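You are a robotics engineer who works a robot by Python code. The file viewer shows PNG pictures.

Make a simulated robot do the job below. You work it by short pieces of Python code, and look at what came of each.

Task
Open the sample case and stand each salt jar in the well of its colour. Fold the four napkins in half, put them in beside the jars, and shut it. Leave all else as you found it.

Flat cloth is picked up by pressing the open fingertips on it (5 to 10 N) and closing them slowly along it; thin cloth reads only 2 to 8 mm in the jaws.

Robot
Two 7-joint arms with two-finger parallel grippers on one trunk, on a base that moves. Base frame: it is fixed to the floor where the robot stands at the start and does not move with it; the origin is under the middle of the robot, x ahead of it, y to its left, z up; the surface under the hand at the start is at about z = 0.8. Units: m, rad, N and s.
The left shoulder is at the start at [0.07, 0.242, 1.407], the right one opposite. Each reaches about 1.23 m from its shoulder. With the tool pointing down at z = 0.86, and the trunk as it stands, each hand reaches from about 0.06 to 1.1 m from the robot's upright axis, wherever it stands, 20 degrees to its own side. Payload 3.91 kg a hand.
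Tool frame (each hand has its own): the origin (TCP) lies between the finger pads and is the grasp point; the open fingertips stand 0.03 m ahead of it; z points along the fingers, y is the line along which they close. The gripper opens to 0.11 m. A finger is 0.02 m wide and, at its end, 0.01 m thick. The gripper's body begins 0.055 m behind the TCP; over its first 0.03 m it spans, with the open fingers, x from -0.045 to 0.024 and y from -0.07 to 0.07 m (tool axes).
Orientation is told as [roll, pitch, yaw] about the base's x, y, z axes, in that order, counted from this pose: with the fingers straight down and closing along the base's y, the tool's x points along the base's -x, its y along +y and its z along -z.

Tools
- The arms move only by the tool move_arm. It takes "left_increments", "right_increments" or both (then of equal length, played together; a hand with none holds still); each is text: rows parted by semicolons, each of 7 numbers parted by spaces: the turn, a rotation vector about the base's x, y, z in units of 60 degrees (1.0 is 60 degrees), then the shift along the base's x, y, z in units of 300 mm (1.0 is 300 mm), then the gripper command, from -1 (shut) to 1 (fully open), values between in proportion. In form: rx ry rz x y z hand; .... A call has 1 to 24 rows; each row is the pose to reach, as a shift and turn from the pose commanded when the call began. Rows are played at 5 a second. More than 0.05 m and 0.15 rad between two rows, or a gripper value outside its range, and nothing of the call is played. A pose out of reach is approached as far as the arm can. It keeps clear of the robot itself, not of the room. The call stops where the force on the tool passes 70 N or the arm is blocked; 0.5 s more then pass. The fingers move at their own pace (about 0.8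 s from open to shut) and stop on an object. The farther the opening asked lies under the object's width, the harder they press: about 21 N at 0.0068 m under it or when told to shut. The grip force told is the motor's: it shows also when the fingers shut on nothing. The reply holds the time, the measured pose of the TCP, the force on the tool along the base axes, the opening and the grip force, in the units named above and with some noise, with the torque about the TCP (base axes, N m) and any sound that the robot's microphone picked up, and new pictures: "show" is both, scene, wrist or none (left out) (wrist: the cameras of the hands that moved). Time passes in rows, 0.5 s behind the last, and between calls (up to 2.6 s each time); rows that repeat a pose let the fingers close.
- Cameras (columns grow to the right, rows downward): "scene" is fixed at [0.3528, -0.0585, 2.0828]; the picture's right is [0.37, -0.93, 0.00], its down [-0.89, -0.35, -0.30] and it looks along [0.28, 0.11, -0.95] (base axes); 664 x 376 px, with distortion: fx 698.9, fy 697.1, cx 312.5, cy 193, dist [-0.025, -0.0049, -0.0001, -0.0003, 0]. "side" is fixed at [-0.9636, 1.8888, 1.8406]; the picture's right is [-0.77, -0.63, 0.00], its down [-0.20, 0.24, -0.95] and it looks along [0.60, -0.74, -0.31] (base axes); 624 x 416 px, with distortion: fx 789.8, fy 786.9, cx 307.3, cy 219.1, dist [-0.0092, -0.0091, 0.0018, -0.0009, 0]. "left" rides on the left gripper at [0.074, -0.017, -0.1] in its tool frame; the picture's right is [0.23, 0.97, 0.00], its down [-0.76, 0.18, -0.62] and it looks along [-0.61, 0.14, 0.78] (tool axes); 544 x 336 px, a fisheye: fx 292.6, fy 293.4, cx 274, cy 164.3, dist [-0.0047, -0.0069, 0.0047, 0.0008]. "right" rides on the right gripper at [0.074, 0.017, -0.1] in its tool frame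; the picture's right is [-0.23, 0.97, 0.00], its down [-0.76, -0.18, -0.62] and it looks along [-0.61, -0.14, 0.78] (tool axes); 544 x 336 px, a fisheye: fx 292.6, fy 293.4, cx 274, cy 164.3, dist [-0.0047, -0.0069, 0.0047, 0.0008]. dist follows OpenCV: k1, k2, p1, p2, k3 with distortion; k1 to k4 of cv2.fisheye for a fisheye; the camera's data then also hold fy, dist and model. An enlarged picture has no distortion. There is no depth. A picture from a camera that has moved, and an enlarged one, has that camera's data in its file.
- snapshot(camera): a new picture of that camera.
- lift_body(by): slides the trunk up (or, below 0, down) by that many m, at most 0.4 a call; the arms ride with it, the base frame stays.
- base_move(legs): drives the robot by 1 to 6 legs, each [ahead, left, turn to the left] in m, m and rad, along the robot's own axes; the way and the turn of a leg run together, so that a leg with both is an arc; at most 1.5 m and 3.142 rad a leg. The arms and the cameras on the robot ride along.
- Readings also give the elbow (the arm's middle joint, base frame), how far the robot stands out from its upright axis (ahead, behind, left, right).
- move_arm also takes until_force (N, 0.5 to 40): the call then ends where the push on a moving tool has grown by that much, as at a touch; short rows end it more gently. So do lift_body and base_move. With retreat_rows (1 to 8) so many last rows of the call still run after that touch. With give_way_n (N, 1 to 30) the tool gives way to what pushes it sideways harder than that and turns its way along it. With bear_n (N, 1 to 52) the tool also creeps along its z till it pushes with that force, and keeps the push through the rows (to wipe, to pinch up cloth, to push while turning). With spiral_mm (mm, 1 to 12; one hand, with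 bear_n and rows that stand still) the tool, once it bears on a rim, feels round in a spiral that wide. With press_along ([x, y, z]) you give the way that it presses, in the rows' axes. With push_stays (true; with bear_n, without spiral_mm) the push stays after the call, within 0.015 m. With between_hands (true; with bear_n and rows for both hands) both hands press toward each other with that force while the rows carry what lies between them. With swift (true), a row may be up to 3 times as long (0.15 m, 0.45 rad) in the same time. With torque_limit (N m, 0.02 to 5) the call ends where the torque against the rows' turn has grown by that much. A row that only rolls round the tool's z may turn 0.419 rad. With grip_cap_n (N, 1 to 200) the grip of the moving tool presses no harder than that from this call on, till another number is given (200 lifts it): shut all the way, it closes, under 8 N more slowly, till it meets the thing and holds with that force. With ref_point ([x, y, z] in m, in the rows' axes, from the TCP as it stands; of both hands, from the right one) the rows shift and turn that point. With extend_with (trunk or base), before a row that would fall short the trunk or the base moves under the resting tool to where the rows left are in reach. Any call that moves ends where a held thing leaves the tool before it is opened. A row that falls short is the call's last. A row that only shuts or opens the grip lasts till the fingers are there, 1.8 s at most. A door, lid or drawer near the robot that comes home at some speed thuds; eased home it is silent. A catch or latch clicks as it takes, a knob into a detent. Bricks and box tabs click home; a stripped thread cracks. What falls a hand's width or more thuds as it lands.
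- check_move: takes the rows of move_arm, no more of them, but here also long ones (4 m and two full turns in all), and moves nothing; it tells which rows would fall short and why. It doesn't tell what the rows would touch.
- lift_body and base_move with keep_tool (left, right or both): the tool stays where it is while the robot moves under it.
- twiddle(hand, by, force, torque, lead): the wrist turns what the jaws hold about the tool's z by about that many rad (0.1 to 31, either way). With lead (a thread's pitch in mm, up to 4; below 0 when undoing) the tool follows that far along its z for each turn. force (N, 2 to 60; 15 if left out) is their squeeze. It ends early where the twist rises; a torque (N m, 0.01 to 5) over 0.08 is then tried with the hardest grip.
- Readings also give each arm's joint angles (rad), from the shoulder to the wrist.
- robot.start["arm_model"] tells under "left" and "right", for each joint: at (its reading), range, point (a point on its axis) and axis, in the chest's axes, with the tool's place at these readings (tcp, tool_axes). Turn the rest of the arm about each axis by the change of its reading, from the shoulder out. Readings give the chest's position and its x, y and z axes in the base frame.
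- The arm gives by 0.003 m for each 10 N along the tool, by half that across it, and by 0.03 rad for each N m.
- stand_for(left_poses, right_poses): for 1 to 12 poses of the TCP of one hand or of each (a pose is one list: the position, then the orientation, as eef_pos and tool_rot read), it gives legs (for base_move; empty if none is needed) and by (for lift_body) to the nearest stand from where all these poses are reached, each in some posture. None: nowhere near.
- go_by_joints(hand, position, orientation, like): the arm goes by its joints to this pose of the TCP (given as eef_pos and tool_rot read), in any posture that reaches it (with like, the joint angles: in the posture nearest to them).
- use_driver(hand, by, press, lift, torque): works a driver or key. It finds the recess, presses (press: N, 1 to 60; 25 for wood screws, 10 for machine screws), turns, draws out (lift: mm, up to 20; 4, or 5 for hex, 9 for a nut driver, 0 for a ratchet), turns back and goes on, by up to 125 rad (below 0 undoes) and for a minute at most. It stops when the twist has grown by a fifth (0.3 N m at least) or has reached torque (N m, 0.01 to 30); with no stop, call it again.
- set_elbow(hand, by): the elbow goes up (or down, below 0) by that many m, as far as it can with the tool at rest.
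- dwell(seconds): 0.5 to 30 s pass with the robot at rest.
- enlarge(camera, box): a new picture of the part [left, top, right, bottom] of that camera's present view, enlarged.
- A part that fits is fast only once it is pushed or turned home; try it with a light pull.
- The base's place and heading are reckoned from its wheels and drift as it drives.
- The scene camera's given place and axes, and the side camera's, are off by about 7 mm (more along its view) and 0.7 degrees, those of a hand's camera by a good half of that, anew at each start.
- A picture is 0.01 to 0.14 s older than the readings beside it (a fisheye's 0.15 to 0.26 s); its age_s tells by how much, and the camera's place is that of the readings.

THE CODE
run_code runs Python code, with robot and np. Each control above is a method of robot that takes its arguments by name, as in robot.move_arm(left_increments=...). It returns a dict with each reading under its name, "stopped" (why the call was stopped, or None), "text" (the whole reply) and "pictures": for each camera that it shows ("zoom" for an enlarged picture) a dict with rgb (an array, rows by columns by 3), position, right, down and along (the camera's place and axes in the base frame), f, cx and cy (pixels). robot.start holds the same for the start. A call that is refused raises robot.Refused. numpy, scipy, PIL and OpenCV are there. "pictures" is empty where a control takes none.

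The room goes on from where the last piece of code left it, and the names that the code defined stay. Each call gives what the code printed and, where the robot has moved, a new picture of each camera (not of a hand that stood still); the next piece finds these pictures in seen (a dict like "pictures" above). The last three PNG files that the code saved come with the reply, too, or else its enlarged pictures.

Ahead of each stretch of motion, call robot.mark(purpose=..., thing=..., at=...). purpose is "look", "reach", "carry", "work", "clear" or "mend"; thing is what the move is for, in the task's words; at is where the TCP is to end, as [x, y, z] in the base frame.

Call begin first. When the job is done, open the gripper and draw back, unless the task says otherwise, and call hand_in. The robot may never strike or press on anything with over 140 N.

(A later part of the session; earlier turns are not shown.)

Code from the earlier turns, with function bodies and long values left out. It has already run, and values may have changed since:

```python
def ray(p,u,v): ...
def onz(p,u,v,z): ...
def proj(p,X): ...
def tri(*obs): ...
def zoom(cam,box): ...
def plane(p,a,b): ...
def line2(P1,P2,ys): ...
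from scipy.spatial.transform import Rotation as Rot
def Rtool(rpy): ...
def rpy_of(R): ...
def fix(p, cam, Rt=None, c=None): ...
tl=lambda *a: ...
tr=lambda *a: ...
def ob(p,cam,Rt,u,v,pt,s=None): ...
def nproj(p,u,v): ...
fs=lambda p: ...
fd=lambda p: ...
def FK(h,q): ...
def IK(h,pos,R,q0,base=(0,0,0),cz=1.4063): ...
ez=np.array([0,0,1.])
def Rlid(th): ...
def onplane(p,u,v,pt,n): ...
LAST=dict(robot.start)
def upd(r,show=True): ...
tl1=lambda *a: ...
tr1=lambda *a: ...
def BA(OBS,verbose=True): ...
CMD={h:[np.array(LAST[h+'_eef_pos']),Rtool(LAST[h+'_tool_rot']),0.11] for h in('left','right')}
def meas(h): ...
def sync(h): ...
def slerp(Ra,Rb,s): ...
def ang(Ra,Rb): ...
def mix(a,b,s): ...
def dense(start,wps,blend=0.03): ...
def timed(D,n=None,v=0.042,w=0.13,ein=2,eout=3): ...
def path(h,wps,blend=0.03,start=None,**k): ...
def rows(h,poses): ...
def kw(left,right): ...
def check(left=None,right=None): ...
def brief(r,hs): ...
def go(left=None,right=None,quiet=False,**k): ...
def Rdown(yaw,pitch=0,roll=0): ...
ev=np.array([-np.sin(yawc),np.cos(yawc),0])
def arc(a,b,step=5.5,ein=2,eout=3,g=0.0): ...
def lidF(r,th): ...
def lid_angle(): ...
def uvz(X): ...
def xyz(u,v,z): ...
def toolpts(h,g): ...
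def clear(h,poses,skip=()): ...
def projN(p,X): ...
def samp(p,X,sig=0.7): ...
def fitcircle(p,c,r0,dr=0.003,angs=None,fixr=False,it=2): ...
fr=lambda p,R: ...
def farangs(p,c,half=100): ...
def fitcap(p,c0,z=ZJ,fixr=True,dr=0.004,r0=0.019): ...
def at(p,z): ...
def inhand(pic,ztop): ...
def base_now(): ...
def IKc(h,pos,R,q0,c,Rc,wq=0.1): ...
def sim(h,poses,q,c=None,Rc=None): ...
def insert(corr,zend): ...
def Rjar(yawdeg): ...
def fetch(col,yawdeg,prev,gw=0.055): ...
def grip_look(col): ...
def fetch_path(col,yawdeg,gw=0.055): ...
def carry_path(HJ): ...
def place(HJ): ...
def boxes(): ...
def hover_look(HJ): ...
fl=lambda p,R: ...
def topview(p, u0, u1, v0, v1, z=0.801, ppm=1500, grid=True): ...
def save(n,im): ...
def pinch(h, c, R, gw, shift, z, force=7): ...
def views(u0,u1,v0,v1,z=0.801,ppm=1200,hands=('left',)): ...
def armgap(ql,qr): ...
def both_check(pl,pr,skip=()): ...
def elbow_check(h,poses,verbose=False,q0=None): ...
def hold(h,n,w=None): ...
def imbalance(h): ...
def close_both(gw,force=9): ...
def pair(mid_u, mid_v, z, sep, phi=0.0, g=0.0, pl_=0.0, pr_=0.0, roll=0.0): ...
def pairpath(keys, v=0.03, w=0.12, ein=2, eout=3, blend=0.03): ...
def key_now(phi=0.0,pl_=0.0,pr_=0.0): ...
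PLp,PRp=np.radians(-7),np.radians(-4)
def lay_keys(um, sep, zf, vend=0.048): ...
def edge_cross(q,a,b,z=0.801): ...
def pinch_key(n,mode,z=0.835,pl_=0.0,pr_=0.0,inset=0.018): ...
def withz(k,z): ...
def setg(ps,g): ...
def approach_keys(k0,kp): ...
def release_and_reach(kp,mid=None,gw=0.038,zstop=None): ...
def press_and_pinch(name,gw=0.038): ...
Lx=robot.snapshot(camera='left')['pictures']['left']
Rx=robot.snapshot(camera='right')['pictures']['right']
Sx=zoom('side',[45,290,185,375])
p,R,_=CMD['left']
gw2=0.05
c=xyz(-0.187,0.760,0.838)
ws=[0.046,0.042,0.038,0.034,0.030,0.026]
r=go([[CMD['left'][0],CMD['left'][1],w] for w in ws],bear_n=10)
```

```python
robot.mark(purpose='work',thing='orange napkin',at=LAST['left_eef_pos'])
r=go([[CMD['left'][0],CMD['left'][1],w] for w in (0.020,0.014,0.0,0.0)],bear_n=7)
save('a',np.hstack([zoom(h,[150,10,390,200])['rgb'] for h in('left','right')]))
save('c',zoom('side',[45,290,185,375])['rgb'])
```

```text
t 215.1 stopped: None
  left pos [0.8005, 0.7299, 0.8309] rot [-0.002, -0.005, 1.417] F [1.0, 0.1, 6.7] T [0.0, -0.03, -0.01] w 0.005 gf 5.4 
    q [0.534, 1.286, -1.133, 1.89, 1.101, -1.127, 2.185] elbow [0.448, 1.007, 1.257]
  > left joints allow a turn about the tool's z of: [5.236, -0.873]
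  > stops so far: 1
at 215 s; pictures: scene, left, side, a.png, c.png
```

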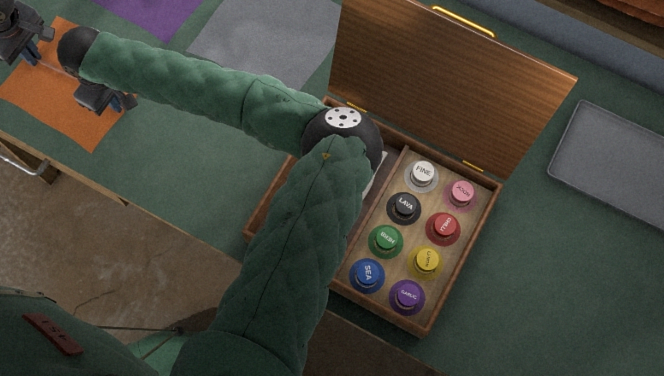

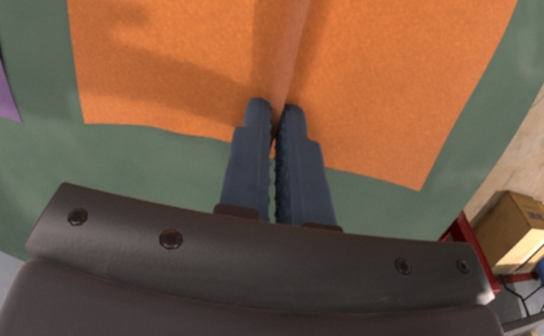

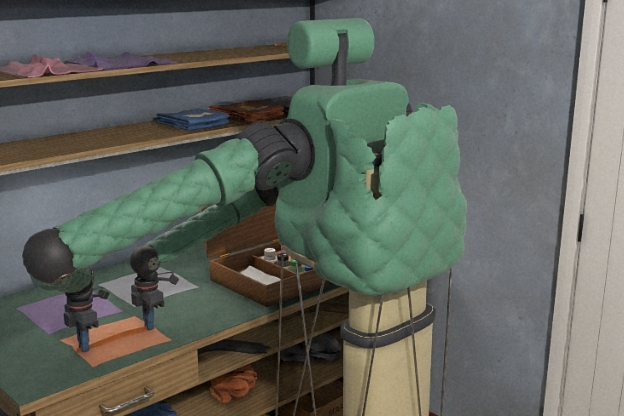

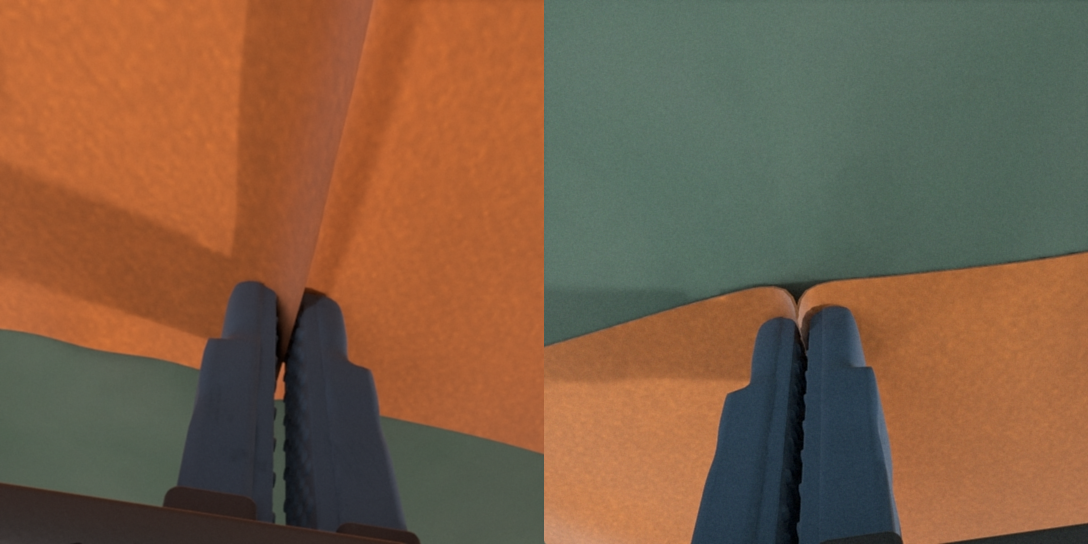

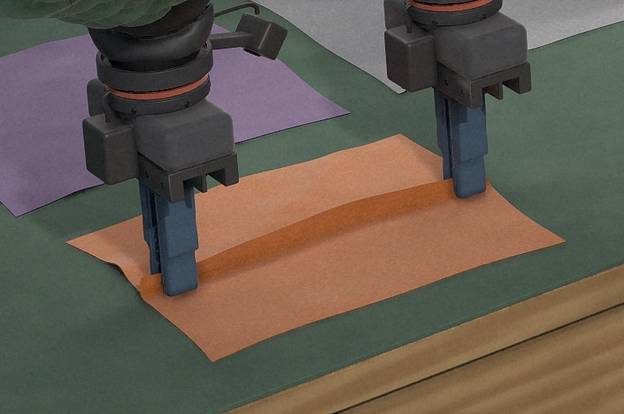

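```python
pl=[[CMD['left'][0]+ez*d,CMD['left'][1],0.0] for d in (0.004,0.006,0.008)]
pr=[[CMD['right'][0]+ez*d,CMD['right'][1],0.0] for d in (0.004,0.006,0.008)]
r=go(pl,pr,grip_cap_n=200);sync('left');sync('right')
save('a',np.hstack([zoom(h,[150,10,390,200])['rgb'] for h in('left','right')]))
```

```text
t 216.7 stopped: None
  left pos [0.7994, 0.7298, 0.8365] rot [0.0, -0.003, 1.417] F [0.0, 0.0, -0.3] T [-0.02, -0.02, -0.01] w 0.002 gf 20.9 
    q [0.536, 1.295, -1.127, 1.902, 1.108, -1.133, 2.189] elbow [0.446, 1.009, 1.26]
  right pos [0.767, 0.5212, 0.8356] rot [-0.005, 0.0, 1.412] F [0.0, -0.4, 0.1] T [0.06, -0.01, -0.01] w 0.002 gf 21.1 
    q [1.091, -0.038, -1.787, 1.503, 1.082, -1.36, 0.117] elbow [0.703, 0.033, 1.151]
  > left joints allow a turn about the tool's z of: [5.236, -0.873]
  > right joints allow a turn about the tool's z of: [3.316, -3.142]
  > stops so far: 1
at 217 s; pictures: scene, right, left, side, a.png
```

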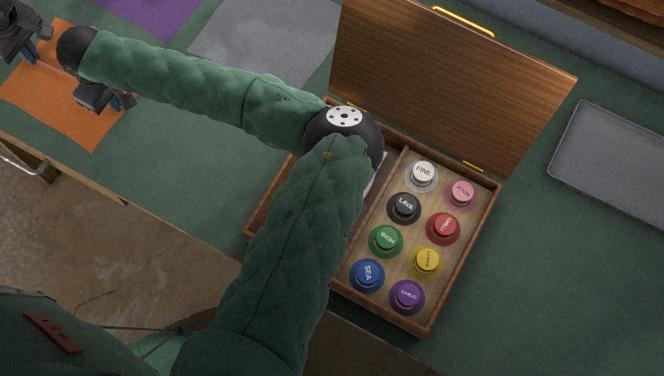

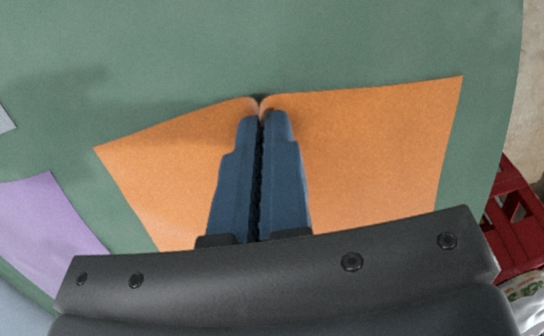

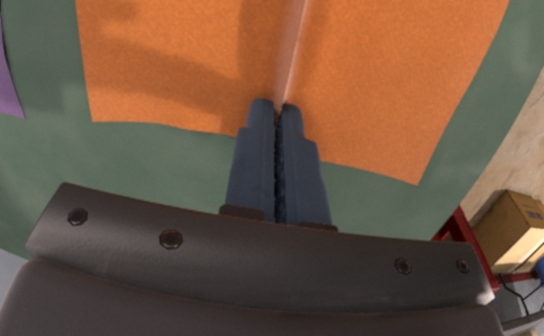

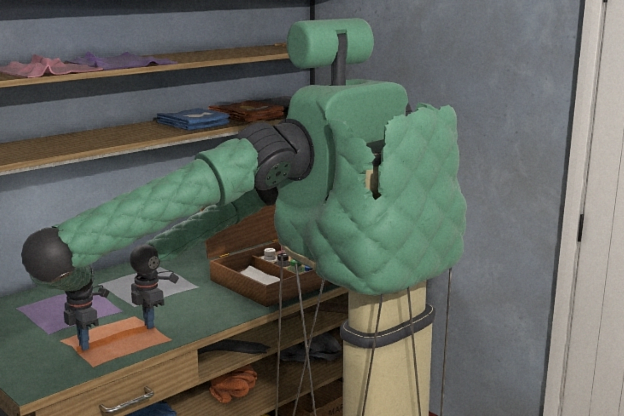

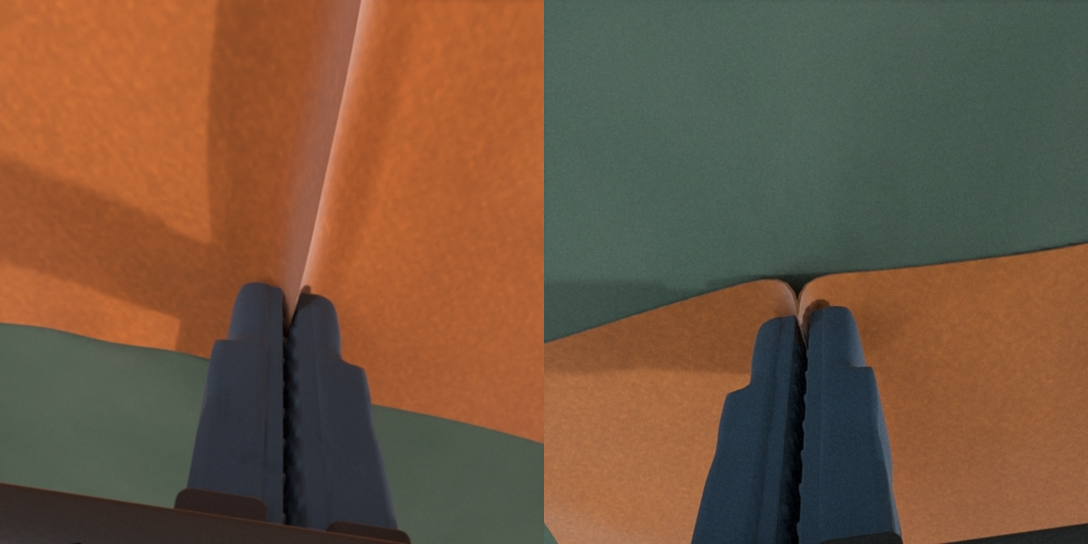

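```python
def key_cur():
    a=uvz(CMD['left'][0]);b=uvz(CMD['right'][0]);d=a-b
    return key_now(np.arctan2(d[1],d[0]))
k0=key_cur();sep=k0[3]-0.002;print(np.round(k0,3))
K1=[-0.158,0.30,1.03,sep,0,PLp,PRp]
ks=[k0,[k0[0],k0[1],0.97,sep,k0[4],0,0],[-0.175,0.56,1.02,sep,k0[4]*0.75,PLp*.2,PRp*.2],K1]
pl,pr=pairpath(ks,v=0.034,w=0.125,blend=0.035);print(len(pl))
a,b,g=both_check(pl,pr,skip=('table',));check(pl,pr)
assert g>0.03 and len(pl)<=24
robot.mark(purpose='carry',thing='orange napkin',at=pl[-1][0].tolist())
r=go(pl,pr);sync('left');sync('right')
Sx=zoom('side',[130,190,290,330]);save('c',Sx['rgb'])
```

```text
[-0.189  0.654  0.836  0.211  1.554  0.     0.   ]
21
left {}
right {}
left {'err': 0.0, 'elb_vmin': 0.76, 'elb_zmin': 1.173, 'j4': 1.89, 'j4max': 2.07, 'j6min': -1.66, 'j7': 2.18, 'forearm_lid': 0.124, 'case': 0.308, 'table': 0.182, 'shelf': 0.107}
right {'err': 0.0, 'elb_vmin': -0.194, 'elb_zmin': 1.156, 'j4': 1.49, 'j4max': 2.23, 'j6min': -1.74, 'j7': 1.73, 'forearm_lid': 0.125, 'case': 0.167, 'table': 0.182, 'shelf': 0.149}
arm gap 0.054 end 0.054
21 21 every row is in reach
t 222.0 stopped: None
  left pos [0.8693, 0.2569, 1.0292] rot [-0.003, -0.12, -0.136] F [-0.5, -0.2, -0.4] T [0.0, -0.01, 0.02] w 0.002 gf 21.2 
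    q [1.018, 0.606, -1.274, 1.976, 1.019, -1.663, 1.239] elbow [0.713, 0.743, 1.172]
  right pos [0.6619, 0.2847, 1.0298] rot [0.005, -0.072, -0.133] F [0.5, -0.2, 0.0] T [0.03, 0.0, 0.03] w 0.002 gf 21.0 
    q [1.04, 0.429, -1.494, 2.25, 1.016, -1.759, 1.758] elbow [0.639, -0.21, 1.152]
  > left joints allow a turn about the tool's z of: [4.363, -2.094]
  > right joints allow a turn about the tool's z of: [1.396, -5.061]
  > stops so far: 1
at 223 s; pictures: scene, right, left, side, c.png
```

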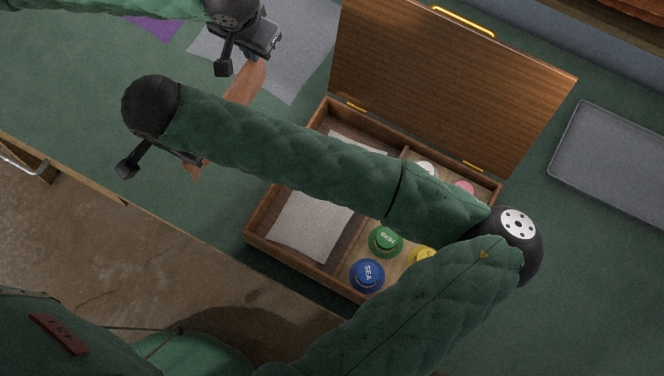

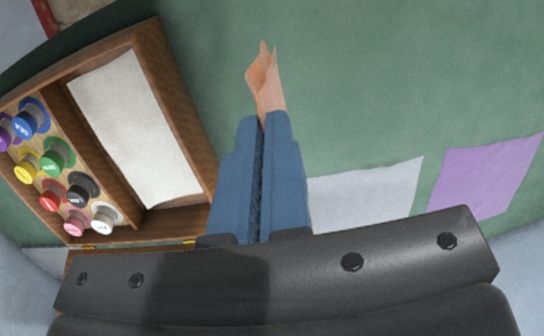

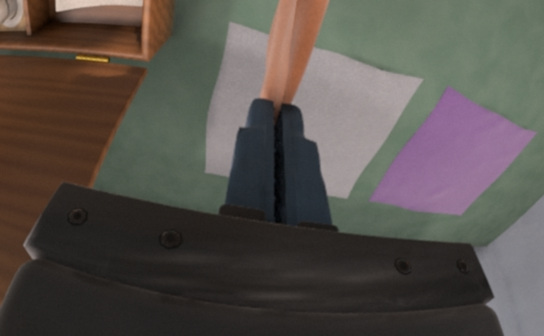

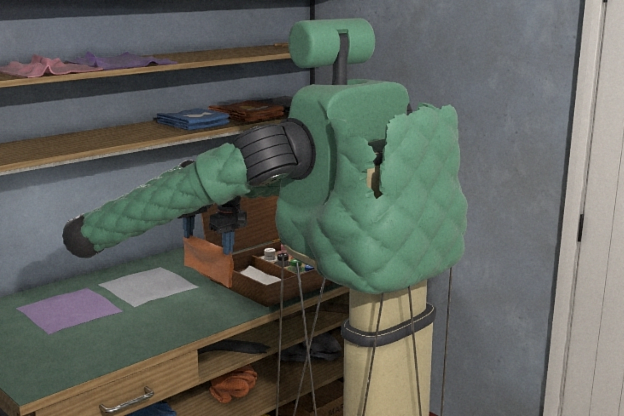

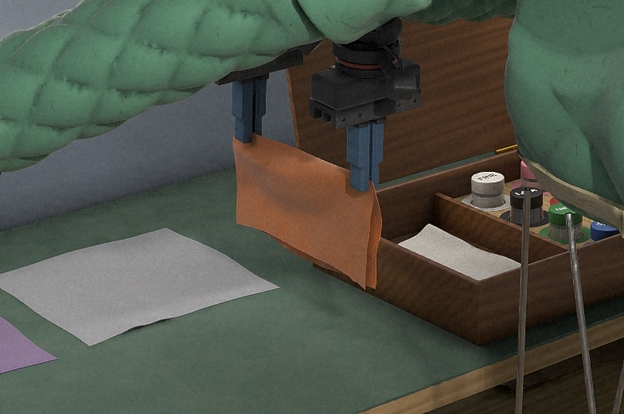

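```python
Rx=robot.snapshot(camera='right')['pictures']['right'];q=fr(Rx,meas('right')[1])
print('front corners',uvz(onplane(fd(Sx),365,290,xyz(0,.30,0),ev)),uvz(tri((q,275,46),(fd(Sx),365,290))[0]),uvz(tri((q,263,39),(fd(Sx),376,289))[0]))
print('back corner',uvz(onplane(fd(Sx),237,224,xyz(0,.30,0),ev)))
Rz=zoom('right',[40,20,230,230])
save('tv',np.hstack([topview(fr(Rz,meas('right')[1]),-.33,.02,-.02,.21,z=0.812,ppm=1800),topview(fs(zoom('scene',[230,90,430,300])),-.33,.02,-.02,.21,z=0.812,ppm=1800)]))
save('c',zoom('right',[215,20,315,130])['rgb'])
```

```text
front corners [-0.2576  0.3     0.8821] [-0.2641  0.3062  0.8861] [-0.2728  0.2982  0.8876]
back corner [-0.0205  0.3     0.8887]
at 223 s; pictures: tv.png, c.png
```

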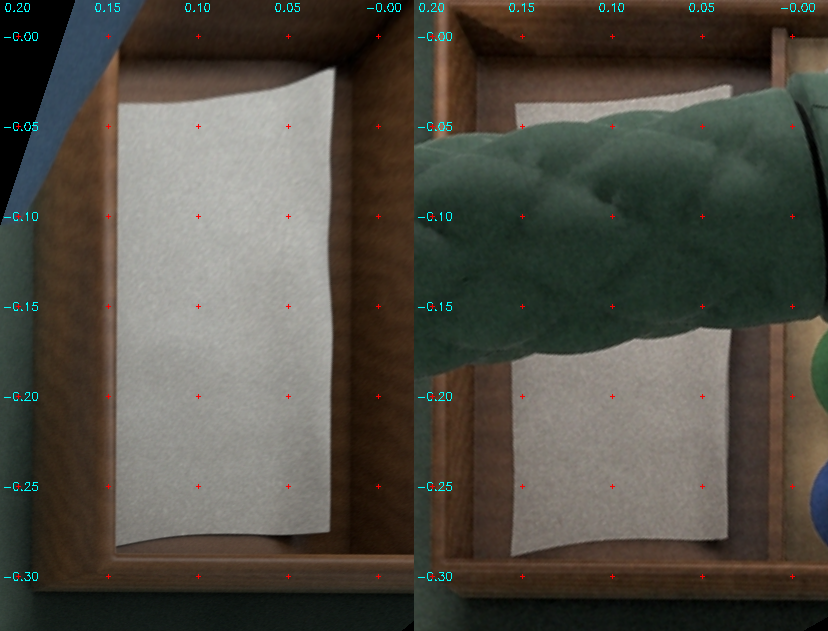

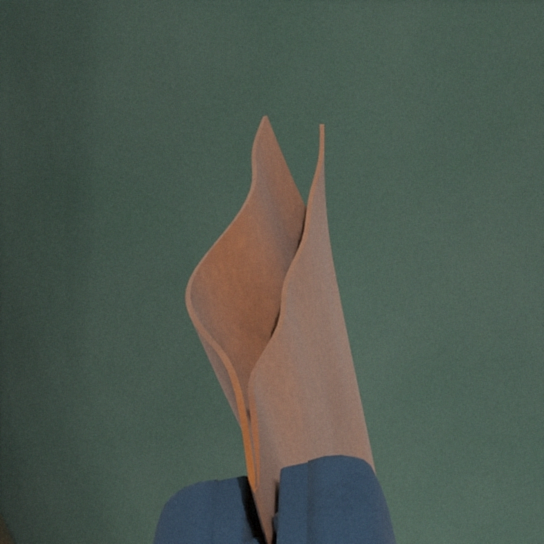

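```python
def lay(name,um,sep,zf,L,vend=0.047,zend=0.011):
    o=zf+0.03;d=L-0.107
    LK=[[um,v,z,sep,0,PLp,PRp] for v,z in((0.163,o+0.118+d),(0.132,o+0.098+d),(0.098,o+0.068+d*.8),(0.069,o+0.039+d*.5),(vend+0.005,o+zend+0.009),(vend,o+zend))]
    k0=key_now(0,PLp,PRp);zt=max(1.03,0.874+0.03+L+0.012)
    pl,pr=pairpath([k0,[um,0.165,zt,sep,0,PLp,PRp],LK[0]],v=0.03,blend=0.02,eout=2)
    pl2,pr2=pairpath(LK,v=0.016,ein=1,eout=3,blend=0.015)
    a,b,g=both_check(pl+pl2,pr+pr2,skip=('table',));assert g>0.03 and b['elb_vmin']>-0.49 and len(pl+pl2)<=24
    robot.mark(purpose='carry',thing=name+' napkin',at=pl2[-1][0].tolist())
    r=go(pl+pl2,pr+pr2);sync('left');sync('right')
    save('c',zoom('side',[190,200,330,310])['rgb']);save('s',zoom('scene',[230,90,430,300])['rgb'])
    return r
r=lay('orange',-0.165,sep,0.813,0.113)
```

```text
left {'lid': (0.028, 21, [-0.045, -0.07, -0.055]), 'caseB': (0.035, 21, [-0.01, -0.0, 0.03])}
right {'caseF': (0.02, 21, [0.01, -0.02, -0.025])}
left {'err': 0.0, 'elb_vmin': 0.521, 'elb_zmin': 1.08, 'j4': 1.5, 'j4max': 1.94, 'j6min': -1.7, 'j7': 1.33, 'forearm_lid': 0.057, 'case': 0.114, 'table': 0.188, 'shelf': 0.107}
right {'err': 0.0, 'elb_vmin': -0.422, 'elb_zmin': 1.154, 'j4': 2.23, 'j4max': 2.37, 'j6min': -1.75, 'j7': 1.74, 'forearm_lid': 0.178, 'case': 0.115, 'table': 0.189, 'shelf': 0.23}
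arm gap 0.054 end 0.054
t 228.0 stopped: None
  left pos [0.8277, 0.0057, 0.8537] rot [0.002, -0.126, -0.136] F [-0.4, 0.2, -0.1] T [-0.05, -0.01, 0.01] w 0.002 gf 21.3 
    q [0.911, 0.148, -1.45, 1.531, 0.791, -1.518, 1.333] elbow [0.714, 0.506, 1.081]
  right pos [0.6212, 0.0347, 0.8541] rot [-0.002, -0.068, -0.136] F [0.1, -0.5, 1.0] T [0.03, -0.02, 0.03] w 0.002 gf 21.0 
    q [0.845, 0.946, -1.62, 2.244, 0.749, -1.354, 1.426] elbow [0.432, -0.413, 1.177]
  > left joints allow a turn about the tool's z of: [4.538, -2.269]
  > right joints allow a turn about the tool's z of: [2.967, -4.887]
  > stops so far: 1
at 228 s; pictures: scene, right, left, side, c.png, s.png
```

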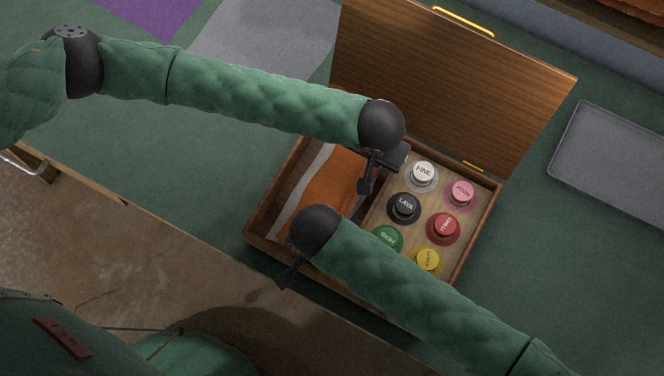

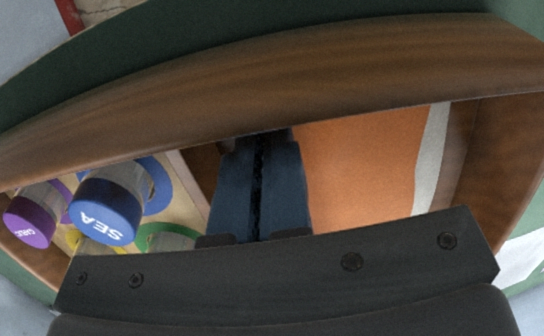

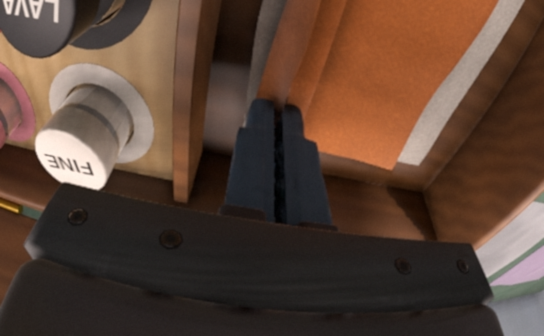

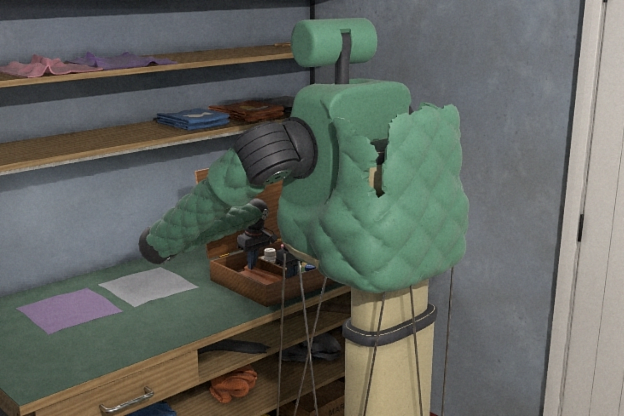

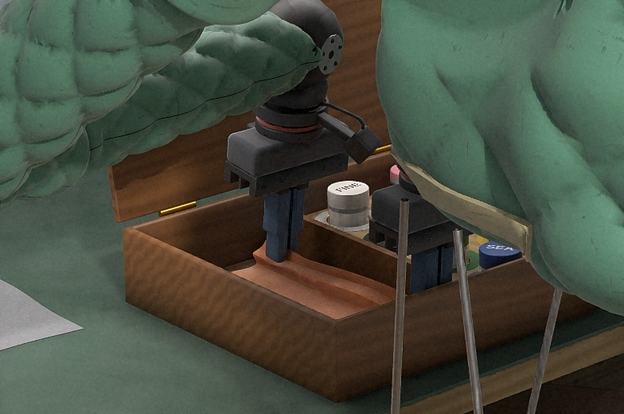

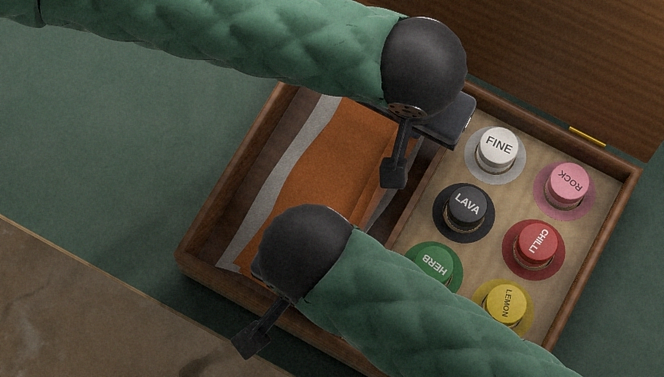

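```python
Lz=zoom('left',[215,0,475,200]);save('a',Lz['rgb'])
save('c',zoom('side',[232,245,292,287])['rgb'])
Sz=zoom('scene',[265,130,395,275])
save('tv',np.hstack([topview(fl(robot.snapshot(camera='left')['pictures']['left'],meas('left')[1]),-.31,0,-.0,.19,z=0.816,ppm=2000),topview(fs(Sz),-.31,0,-.0,.19,z=0.816,ppm=2000)]))
```

```text
at 228 s; pictures: a.png, c.png, tv.png
```

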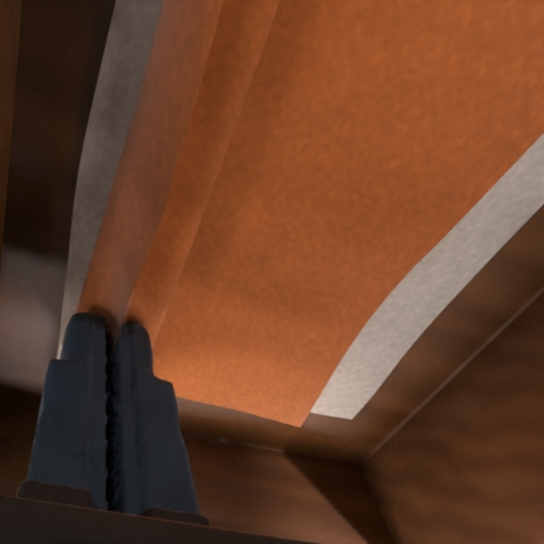

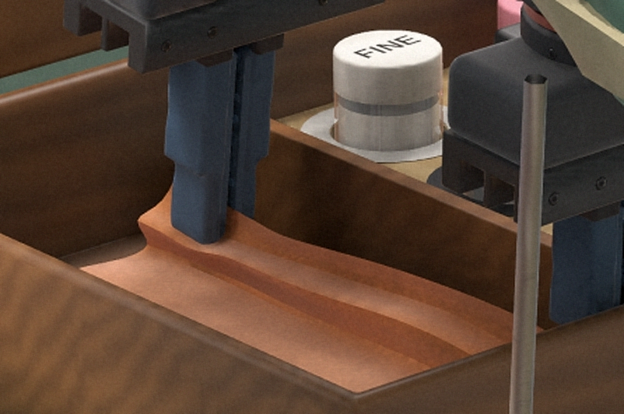

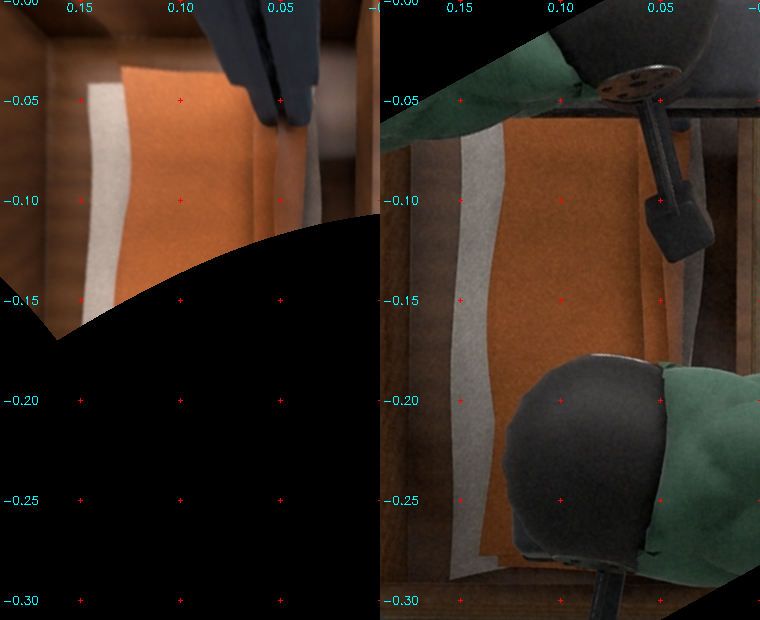

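```python
k0=key_now(0,PLp,PRp);print(np.round(k0,4))
def kk(v,z): k=list(k0);k[1]=v;k[2]=z;return k
pl,pr=pairpath([k0,kk(0.047,0.880),kk(0.034,0.872),kk(0.034,0.857)],v=0.012,blend=0.008,ein=1,eout=2)
both_check(pl,pr,skip=('table',))
robot.mark(purpose='mend',thing='orange napkin',at=pl[-1][0].tolist())
r=go(pl,pr);sync('left');sync('right')
save('a',zoom('left',[215,0,475,200])['rgb'])
save('c',zoom('side',[232,245,292,287])['rgb'])
Sz=zoom('scene',[265,130,395,275])
save('tv',np.hstack([topview(fl(robot.snapshot(camera='left')['pictures']['left'],meas('left')[1]),-.31,0,-.0,.19,z=0.816,ppm=2000),topview(fs(Sz),-.31,0,-.0,.19,z=0.816,ppm=2000)]))
```

```text
[-0.1648  0.0465  0.8539  0.2085  0.     -0.1222 -0.0698]
left {'lid': (0.029, 5, [-0.045, -0.07, -0.055]), 'caseB': (0.035, 5, [-0.01, -0.0, 0.03])}
right {'caseF': (0.022, 5, [0.01, -0.02, -0.025])}
left {'err': 0.0, 'elb_vmin': 0.508, 'elb_zmin': 1.083, 'j4': 1.48, 'j4max': 1.52, 'j6min': -1.54, 'j7': 1.32, 'forearm_lid': 0.057, 'case': 0.117, 'table': 0.191, 'shelf': 0.208}
right {'err': 0.0, 'elb_vmin': -0.435, 'elb_zmin': 1.177, 'j4': 2.23, 'j4max': 2.26, 'j6min': -1.37, 'j7': 1.42, 'forearm_lid': 0.253, 'case': 0.118, 'table': 0.192, 'shelf': 0.359}
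arm gap 0.053 end 0.053
t 229.6 stopped: None
  left pos [0.8261, -0.0056, 0.8573] rot [0.002, -0.127, -0.136] F [-0.6, 0.0, -0.3] T [-0.02, -0.06, 0.02] w 0.002 gf 21.2 
    q [0.92, 0.129, -1.456, 1.518, 0.796, -1.522, 1.342] elbow [0.716, 0.495, 1.083]
  right pos [0.6193, 0.023, 0.8567] rot [-0.002, -0.068, -0.136] F [0.0, -0.3, 0.2] T [0.03, -0.03, 0.02] w 0.002 gf 21.2 
    q [0.853, 0.972, -1.627, 2.253, 0.754, -1.34, 1.415] elbow [0.425, -0.421, 1.186]
  > left joints allow a turn about the tool's z of: [4.538, -2.094]
  > right joints allow a turn about the tool's z of: [2.967, -4.887]
  > stops so far: 1
at 230 s; pictures: scene, right, left, side, a.png, c.png, tv.png
```

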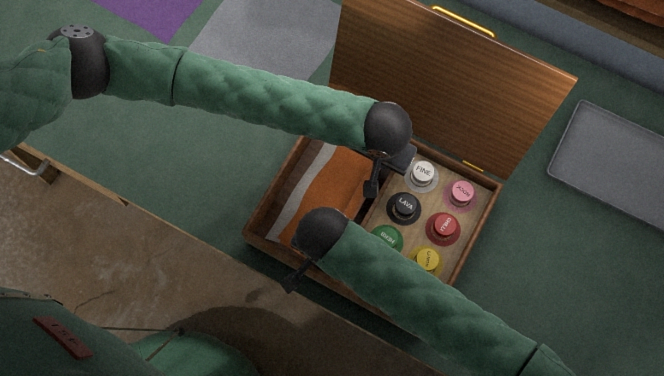

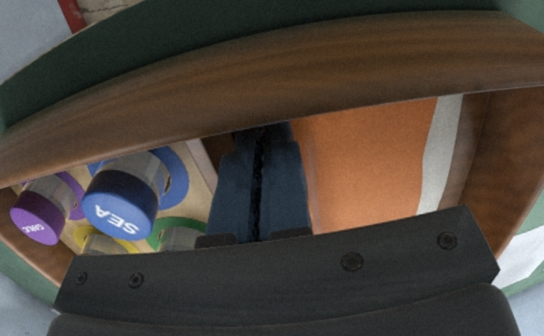

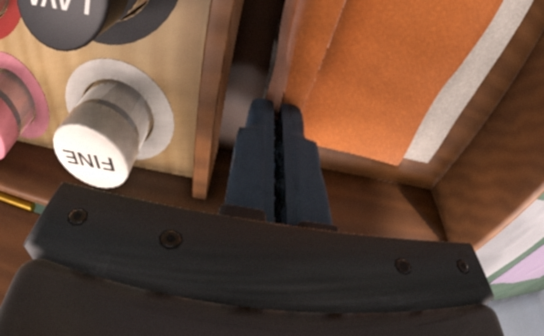

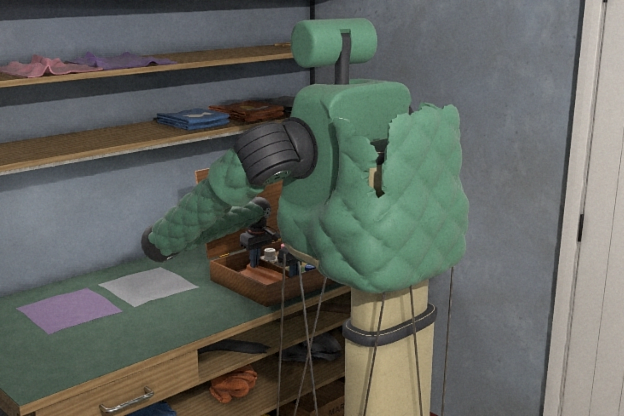

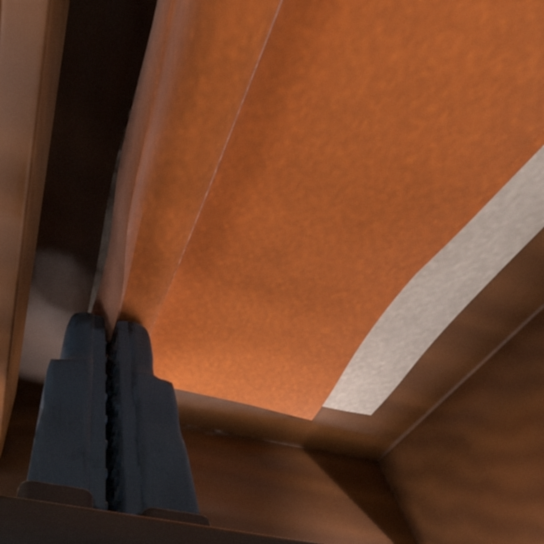

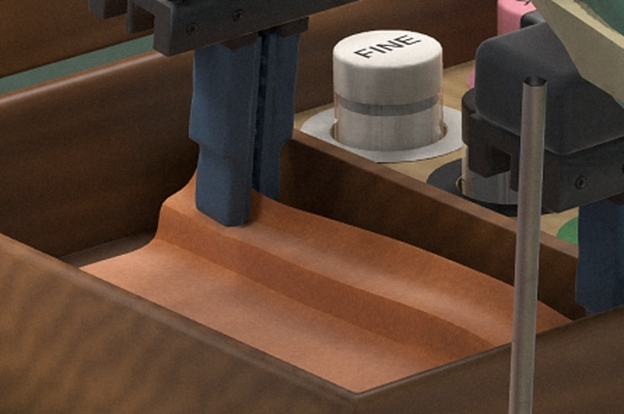

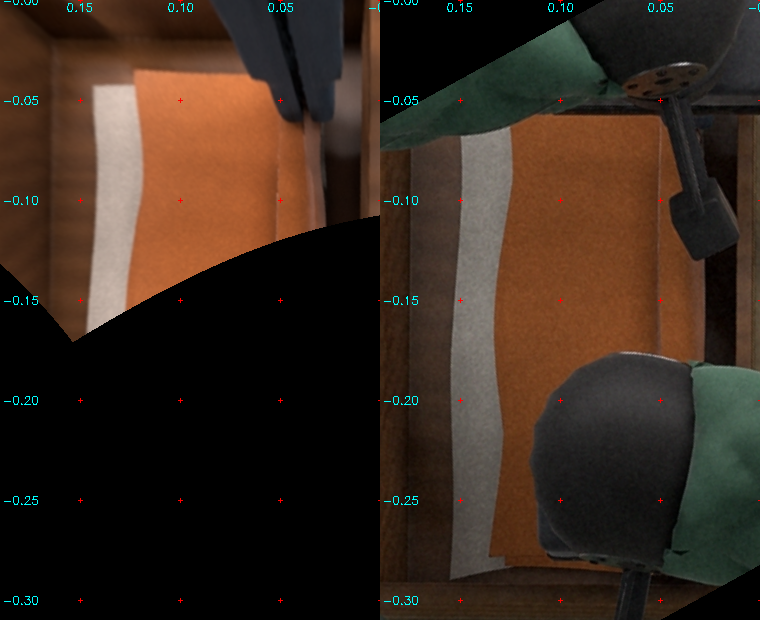

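```python
def release_and_reach(kp,mid=None,gw=0.042,g0=0.014,push=0.0):
    k0=key_now(0,PLp,PRp)
    up=withz(k0,k0[2]+0.03);up[1]-=push
    ks=[k0,up,withz(up,0.945),[k0[0]-0.005,0.30,0.95,k0[3],kp[4]*0.15,k0[5]*.5+kp[5]*.3,k0[6]*.5+kp[6]*.5]]+(mid or [])+[withz(kp,0.92),kp]
    pl,pr=pairpath(ks,v=0.047,w=0.14,blend=0.04,ein=2,eout=2)
    gs=[g0]*3+[gw]*(len(pl)-3)
    pl=[[CMD['left'][0],CMD['left'][1],g0]]+[[p[0],p[1],g] for p,g in zip(pl,gs)]
    pr=[[CMD['right'][0],CMD['right'][1],g0]]+[[p[0],p[1],g] for p,g in zip(pr,gs)]
    return pl,pr
kp=pinch_key('p','V',z=0.838,inset=0.019)
pl,pr=release_and_reach(kp,mid=[[-0.08,0.56,0.94,kp[3],kp[4]*0.7,0,0]],gw=0.044);print(len(pl))
a,b,g=both_check(pl,pr,skip=('table',))
assert g>0.03 and b['elb_vmin']>-0.49 and b['forearm_lid']>0.04 and b['err']<0.001
robot.mark(purpose='clear',thing='orange napkin',at=pl[4][0].tolist())
r=go(pl[:5],pr[:5],quiet=True);assert not r['stopped']
save('a',robot.snapshot(camera='left')['pictures']['left']['rgb']);save('c',zoom('side',[222,240,302,295])['rgb'])
robot.mark(purpose='reach',thing='purple napkin',at=pl[-1][0].tolist())
r=go(pl[5:],pr[5:]);sync('left');sync('right')
print(uvz(LAST['right_elbow']))
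save('s',zoom('side',[0,220,330,385])['rgb'])
```

```text
25
left {'lid': (0.029, 0, [-0.045, -0.07, -0.055]), 'caseL': (0.042, 5, [0.01, 0.033, 0.03]), 'caseB': (0.035, 1, [-0.01, 0.018, 0.03])}
right {'caseL': (0.043, 6, [0.01, 0.022, 0.03]), 'caseF': (0.021, 0, [0.01, 0.027, -0.025])}
left {'err': 0.0, 'elb_vmin': 0.509, 'elb_zmin': 1.084, 'j4': 1.17, 'j4max': 1.9, 'j6min': -1.64, 'j7': 1.85, 'forearm_lid': 0.058, 'case': 0.117, 'table': 0.173, 'shelf': 0.104}
right {'err': 0.0, 'elb_vmin': -0.441, 'elb_zmin': 1.136, 'j4': 0.56, 'j4max': 2.35, 'j6min': -1.61, 'j7': 1.47, 'forearm_lid': 0.076, 'case': 0.117, 'table': 0.173, 'shelf': 0.086}
arm gap 0.053 end 0.065
t 236.9 stopped: None
  left pos [1.0823, 0.6956, 0.838] rot [-0.003, 0.007, 1.436] F [-0.1, 0.0, -0.2] T [-0.03, -0.02, 0.01] w 0.0442 gf 0.0 
    q [0.796, 0.843, -0.997, 1.248, 1.119, -1.361, 1.857] elbow [0.612, 0.86, 1.153]
  right pos [1.0556, 0.4849, 0.8371] rot [0.002, 0.002, 1.442] F [-0.1, -0.1, 0.1] T [0.01, -0.02, 0.0] w 0.0442 gf 0.0 
    q [1.148, -0.241, -1.644, 0.689, 1.272, -1.271, -0.569] elbow [0.711, 0.14, 1.192]
  > left joints allow a turn about the tool's z of: [4.887, -1.222]
  > right joints allow a turn about the tool's z of: [3.665, -2.269]
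  > stops so far: 1
[-0.1944  0.1634  1.192 ]
at 237 s; pictures: scene, right, left, side, a.png, c.png, s.png
```

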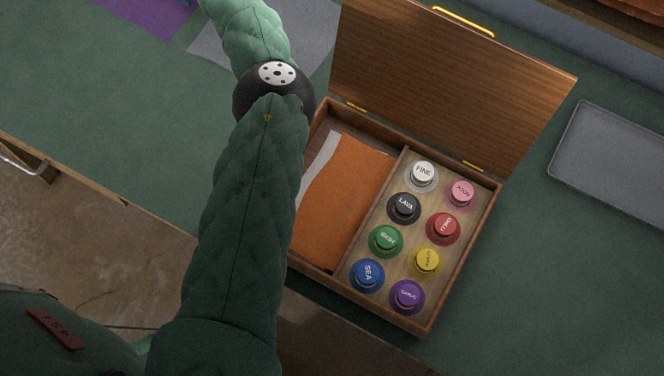

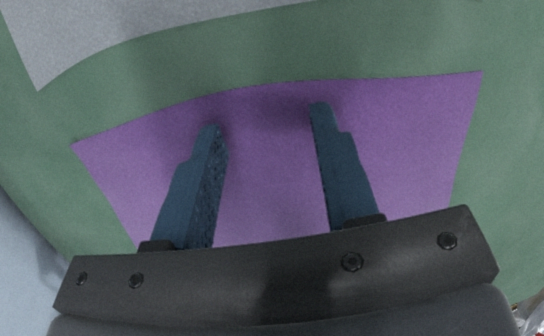

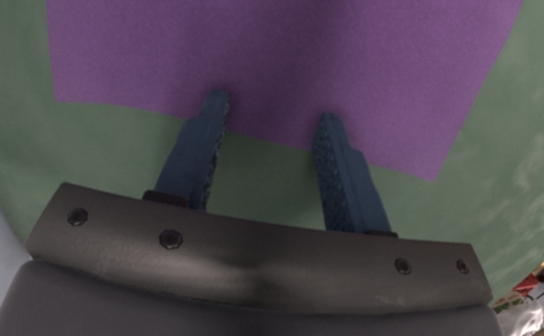

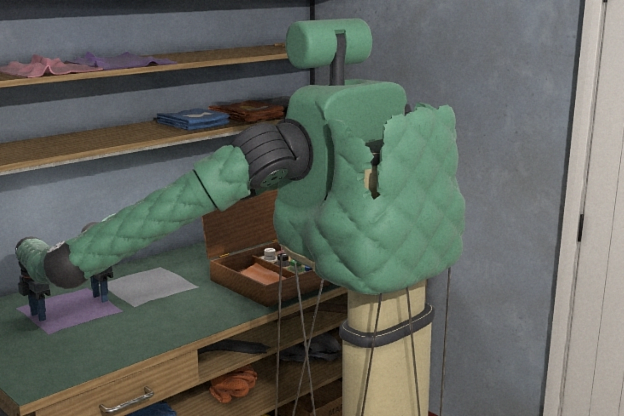

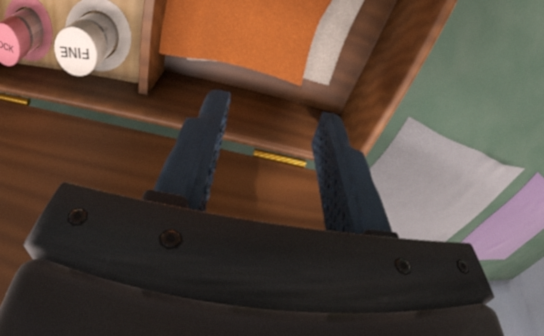

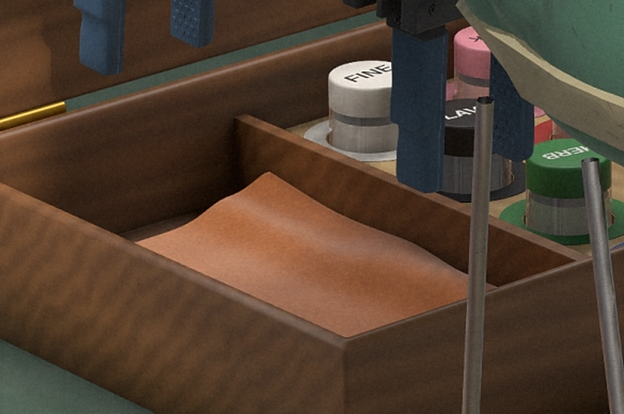

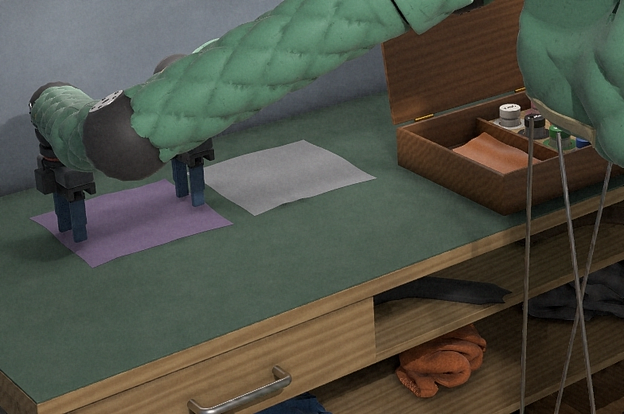

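```python
for h,cs in(('right',((72,146),(483,71))),('left',((56,99),(436,180)))):
    q=fix(seen[h],h,meas(h)[1]);C2=[uvz(onz(q,*c,0.801)) for c in cs];print(h,'corners',C2,'mid',(C2[0]+C2[1])/2,'tcp',uvz(meas(h)[0]))
def pinch_one(h,name,force=9):
    gw=CMD[h][2]
    robot.mark(purpose='work',thing=name+' napkin',at=at(meas(h)[0],0.831).tolist())
    r=go(**{h:hold(h,7)},bear_n=force,quiet=True);assert not r['stopped']
    i,F=imbalance(h);print(h,'imbalance',i,F,LAST[h+'_eef_pos'][2])
    if abs(i)>0.6:
        p,R,g=CMD[h];R2=R@Rot.from_rotvec([-0.010*i,0,0]).as_matrix()
        r=go(**{h:[[p,R2,g]]*4},bear_n=force,quiet=True);i,F=imbalance(h);print(h,'imbalance',i,F)
        if abs(i)>0.75: return None
    ws=list(np.linspace(gw,0.014,int(round((gw-0.014)/0.004))+1))[1:]+[0.0]
    return go(**{h:[[CMD[h][0],CMD[h][1],w] for w in ws]},bear_n=force)
def wristpair(): save('a',np.hstack([zoom(h,[150,10,390,200])['rgb'] for h in('left','right')]))
r=pinch_one('right','purple');wristpair()
save('c',zoom('side',[0,260,140,350])['rgb'])
```

```text
right corners [array([0.2257, 0.5347, 0.801 ]), array([-0.024 ,  0.5385,  0.801 ])] mid [0.1009 0.5366 0.801 ] tcp [0.0998 0.5521 0.8371]
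left corners [array([0.227 , 0.7794, 0.801 ]), array([-0.0218,  0.7854,  0.801 ])] mid [0.1026 0.7824 0.801 ] tcp [0.0975 0.7645 0.838 ]
right imbalance 0.03 8.9 0.8312
t 243.1 stopped: None
  right pos [1.0559, 0.4843, 0.8312] rot [0.0, 0.004, 1.44] F [-0.7, -0.6, 8.8] T [-0.04, 0.01, 0.0] w 0.002 gf 20.8 
    q [1.138, -0.25, -1.637, 0.665, 1.26, -1.265, -0.581] elbow [0.708, 0.146, 1.188]
  > right joints allow a turn about the tool's z of: [3.665, -2.269]
  > stops so far: 1
at 243 s; pictures: scene, right, side, a.png, c.png
```

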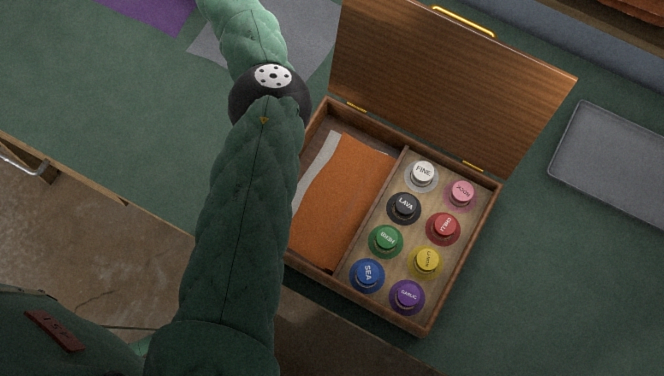

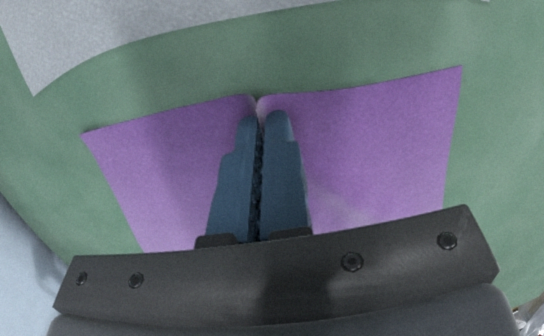

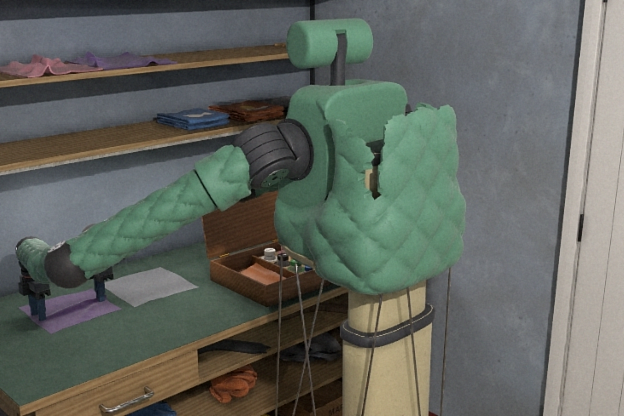

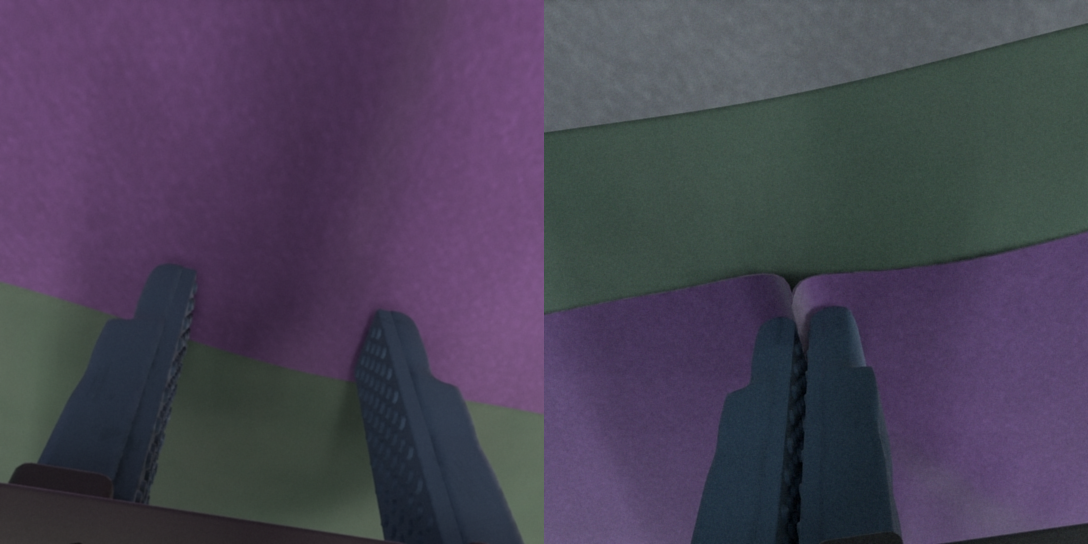

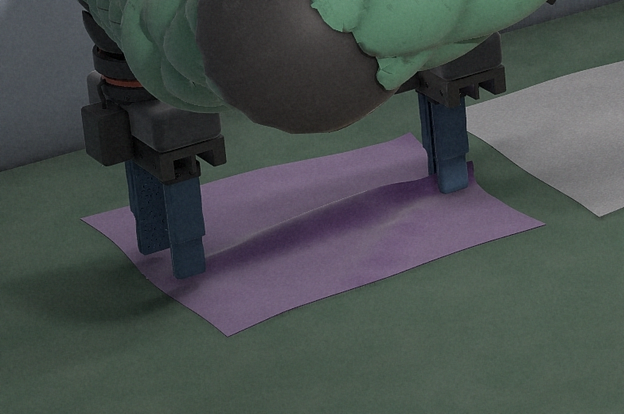

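```python
Lx=robot.snapshot(camera='left')['pictures']['left'];q=fl(Lx,meas('left')[1])
e=edge_cross(q,(0.10,0.765),(0.10,0.795));b=edge_cross(q,(0.20,0.765),(0.245,0.765));f=edge_cross(q,(0.005,0.765),(-0.04,0.765));print(e,b,f)
um=(b[0]+f[0])/2;assert abs(um-0.1)<0.008 and abs(e[1]-0.78)<0.009
c=xyz(um,e[1]-0.019,0.837);print(uvz(c),uvz(CMD['left'][0]))
CMD_R=CMD['left'][1]
robot.mark(purpose='reach',thing='purple napkin',at=c.tolist())
r=go([[c,CMD_R,0.044]],quiet=True)
r=pinch_one('left','purple',10);wristpair()
save('c',zoom('side',[0,260,140,350])['rgb'])
```

```text
[0.1    0.7818] [0.2263 0.765 ] [-0.0167  0.765 ]
[0.1048 0.7627 0.837 ] [0.0975 0.7645 0.838 ]
left imbalance 0.27 8.9 0.8307
t 253.7 stopped: None
  left pos [1.0899, 0.6938, 0.8307] rot [-0.003, 0.009, 1.445] F [-1.5, -1.0, 10.6] T [0.03, 0.05, 0.03] w 0.0059 gf 3.8 
    q [0.798, 0.817, -0.986, 1.203, 1.112, -1.358, 1.841] elbow [0.619, 0.849, 1.147]
  > left joints allow a turn about the tool's z of: [4.887, -1.222]
  > stops so far: 1
at 254 s; pictures: scene, left, side, a.png, c.png
```

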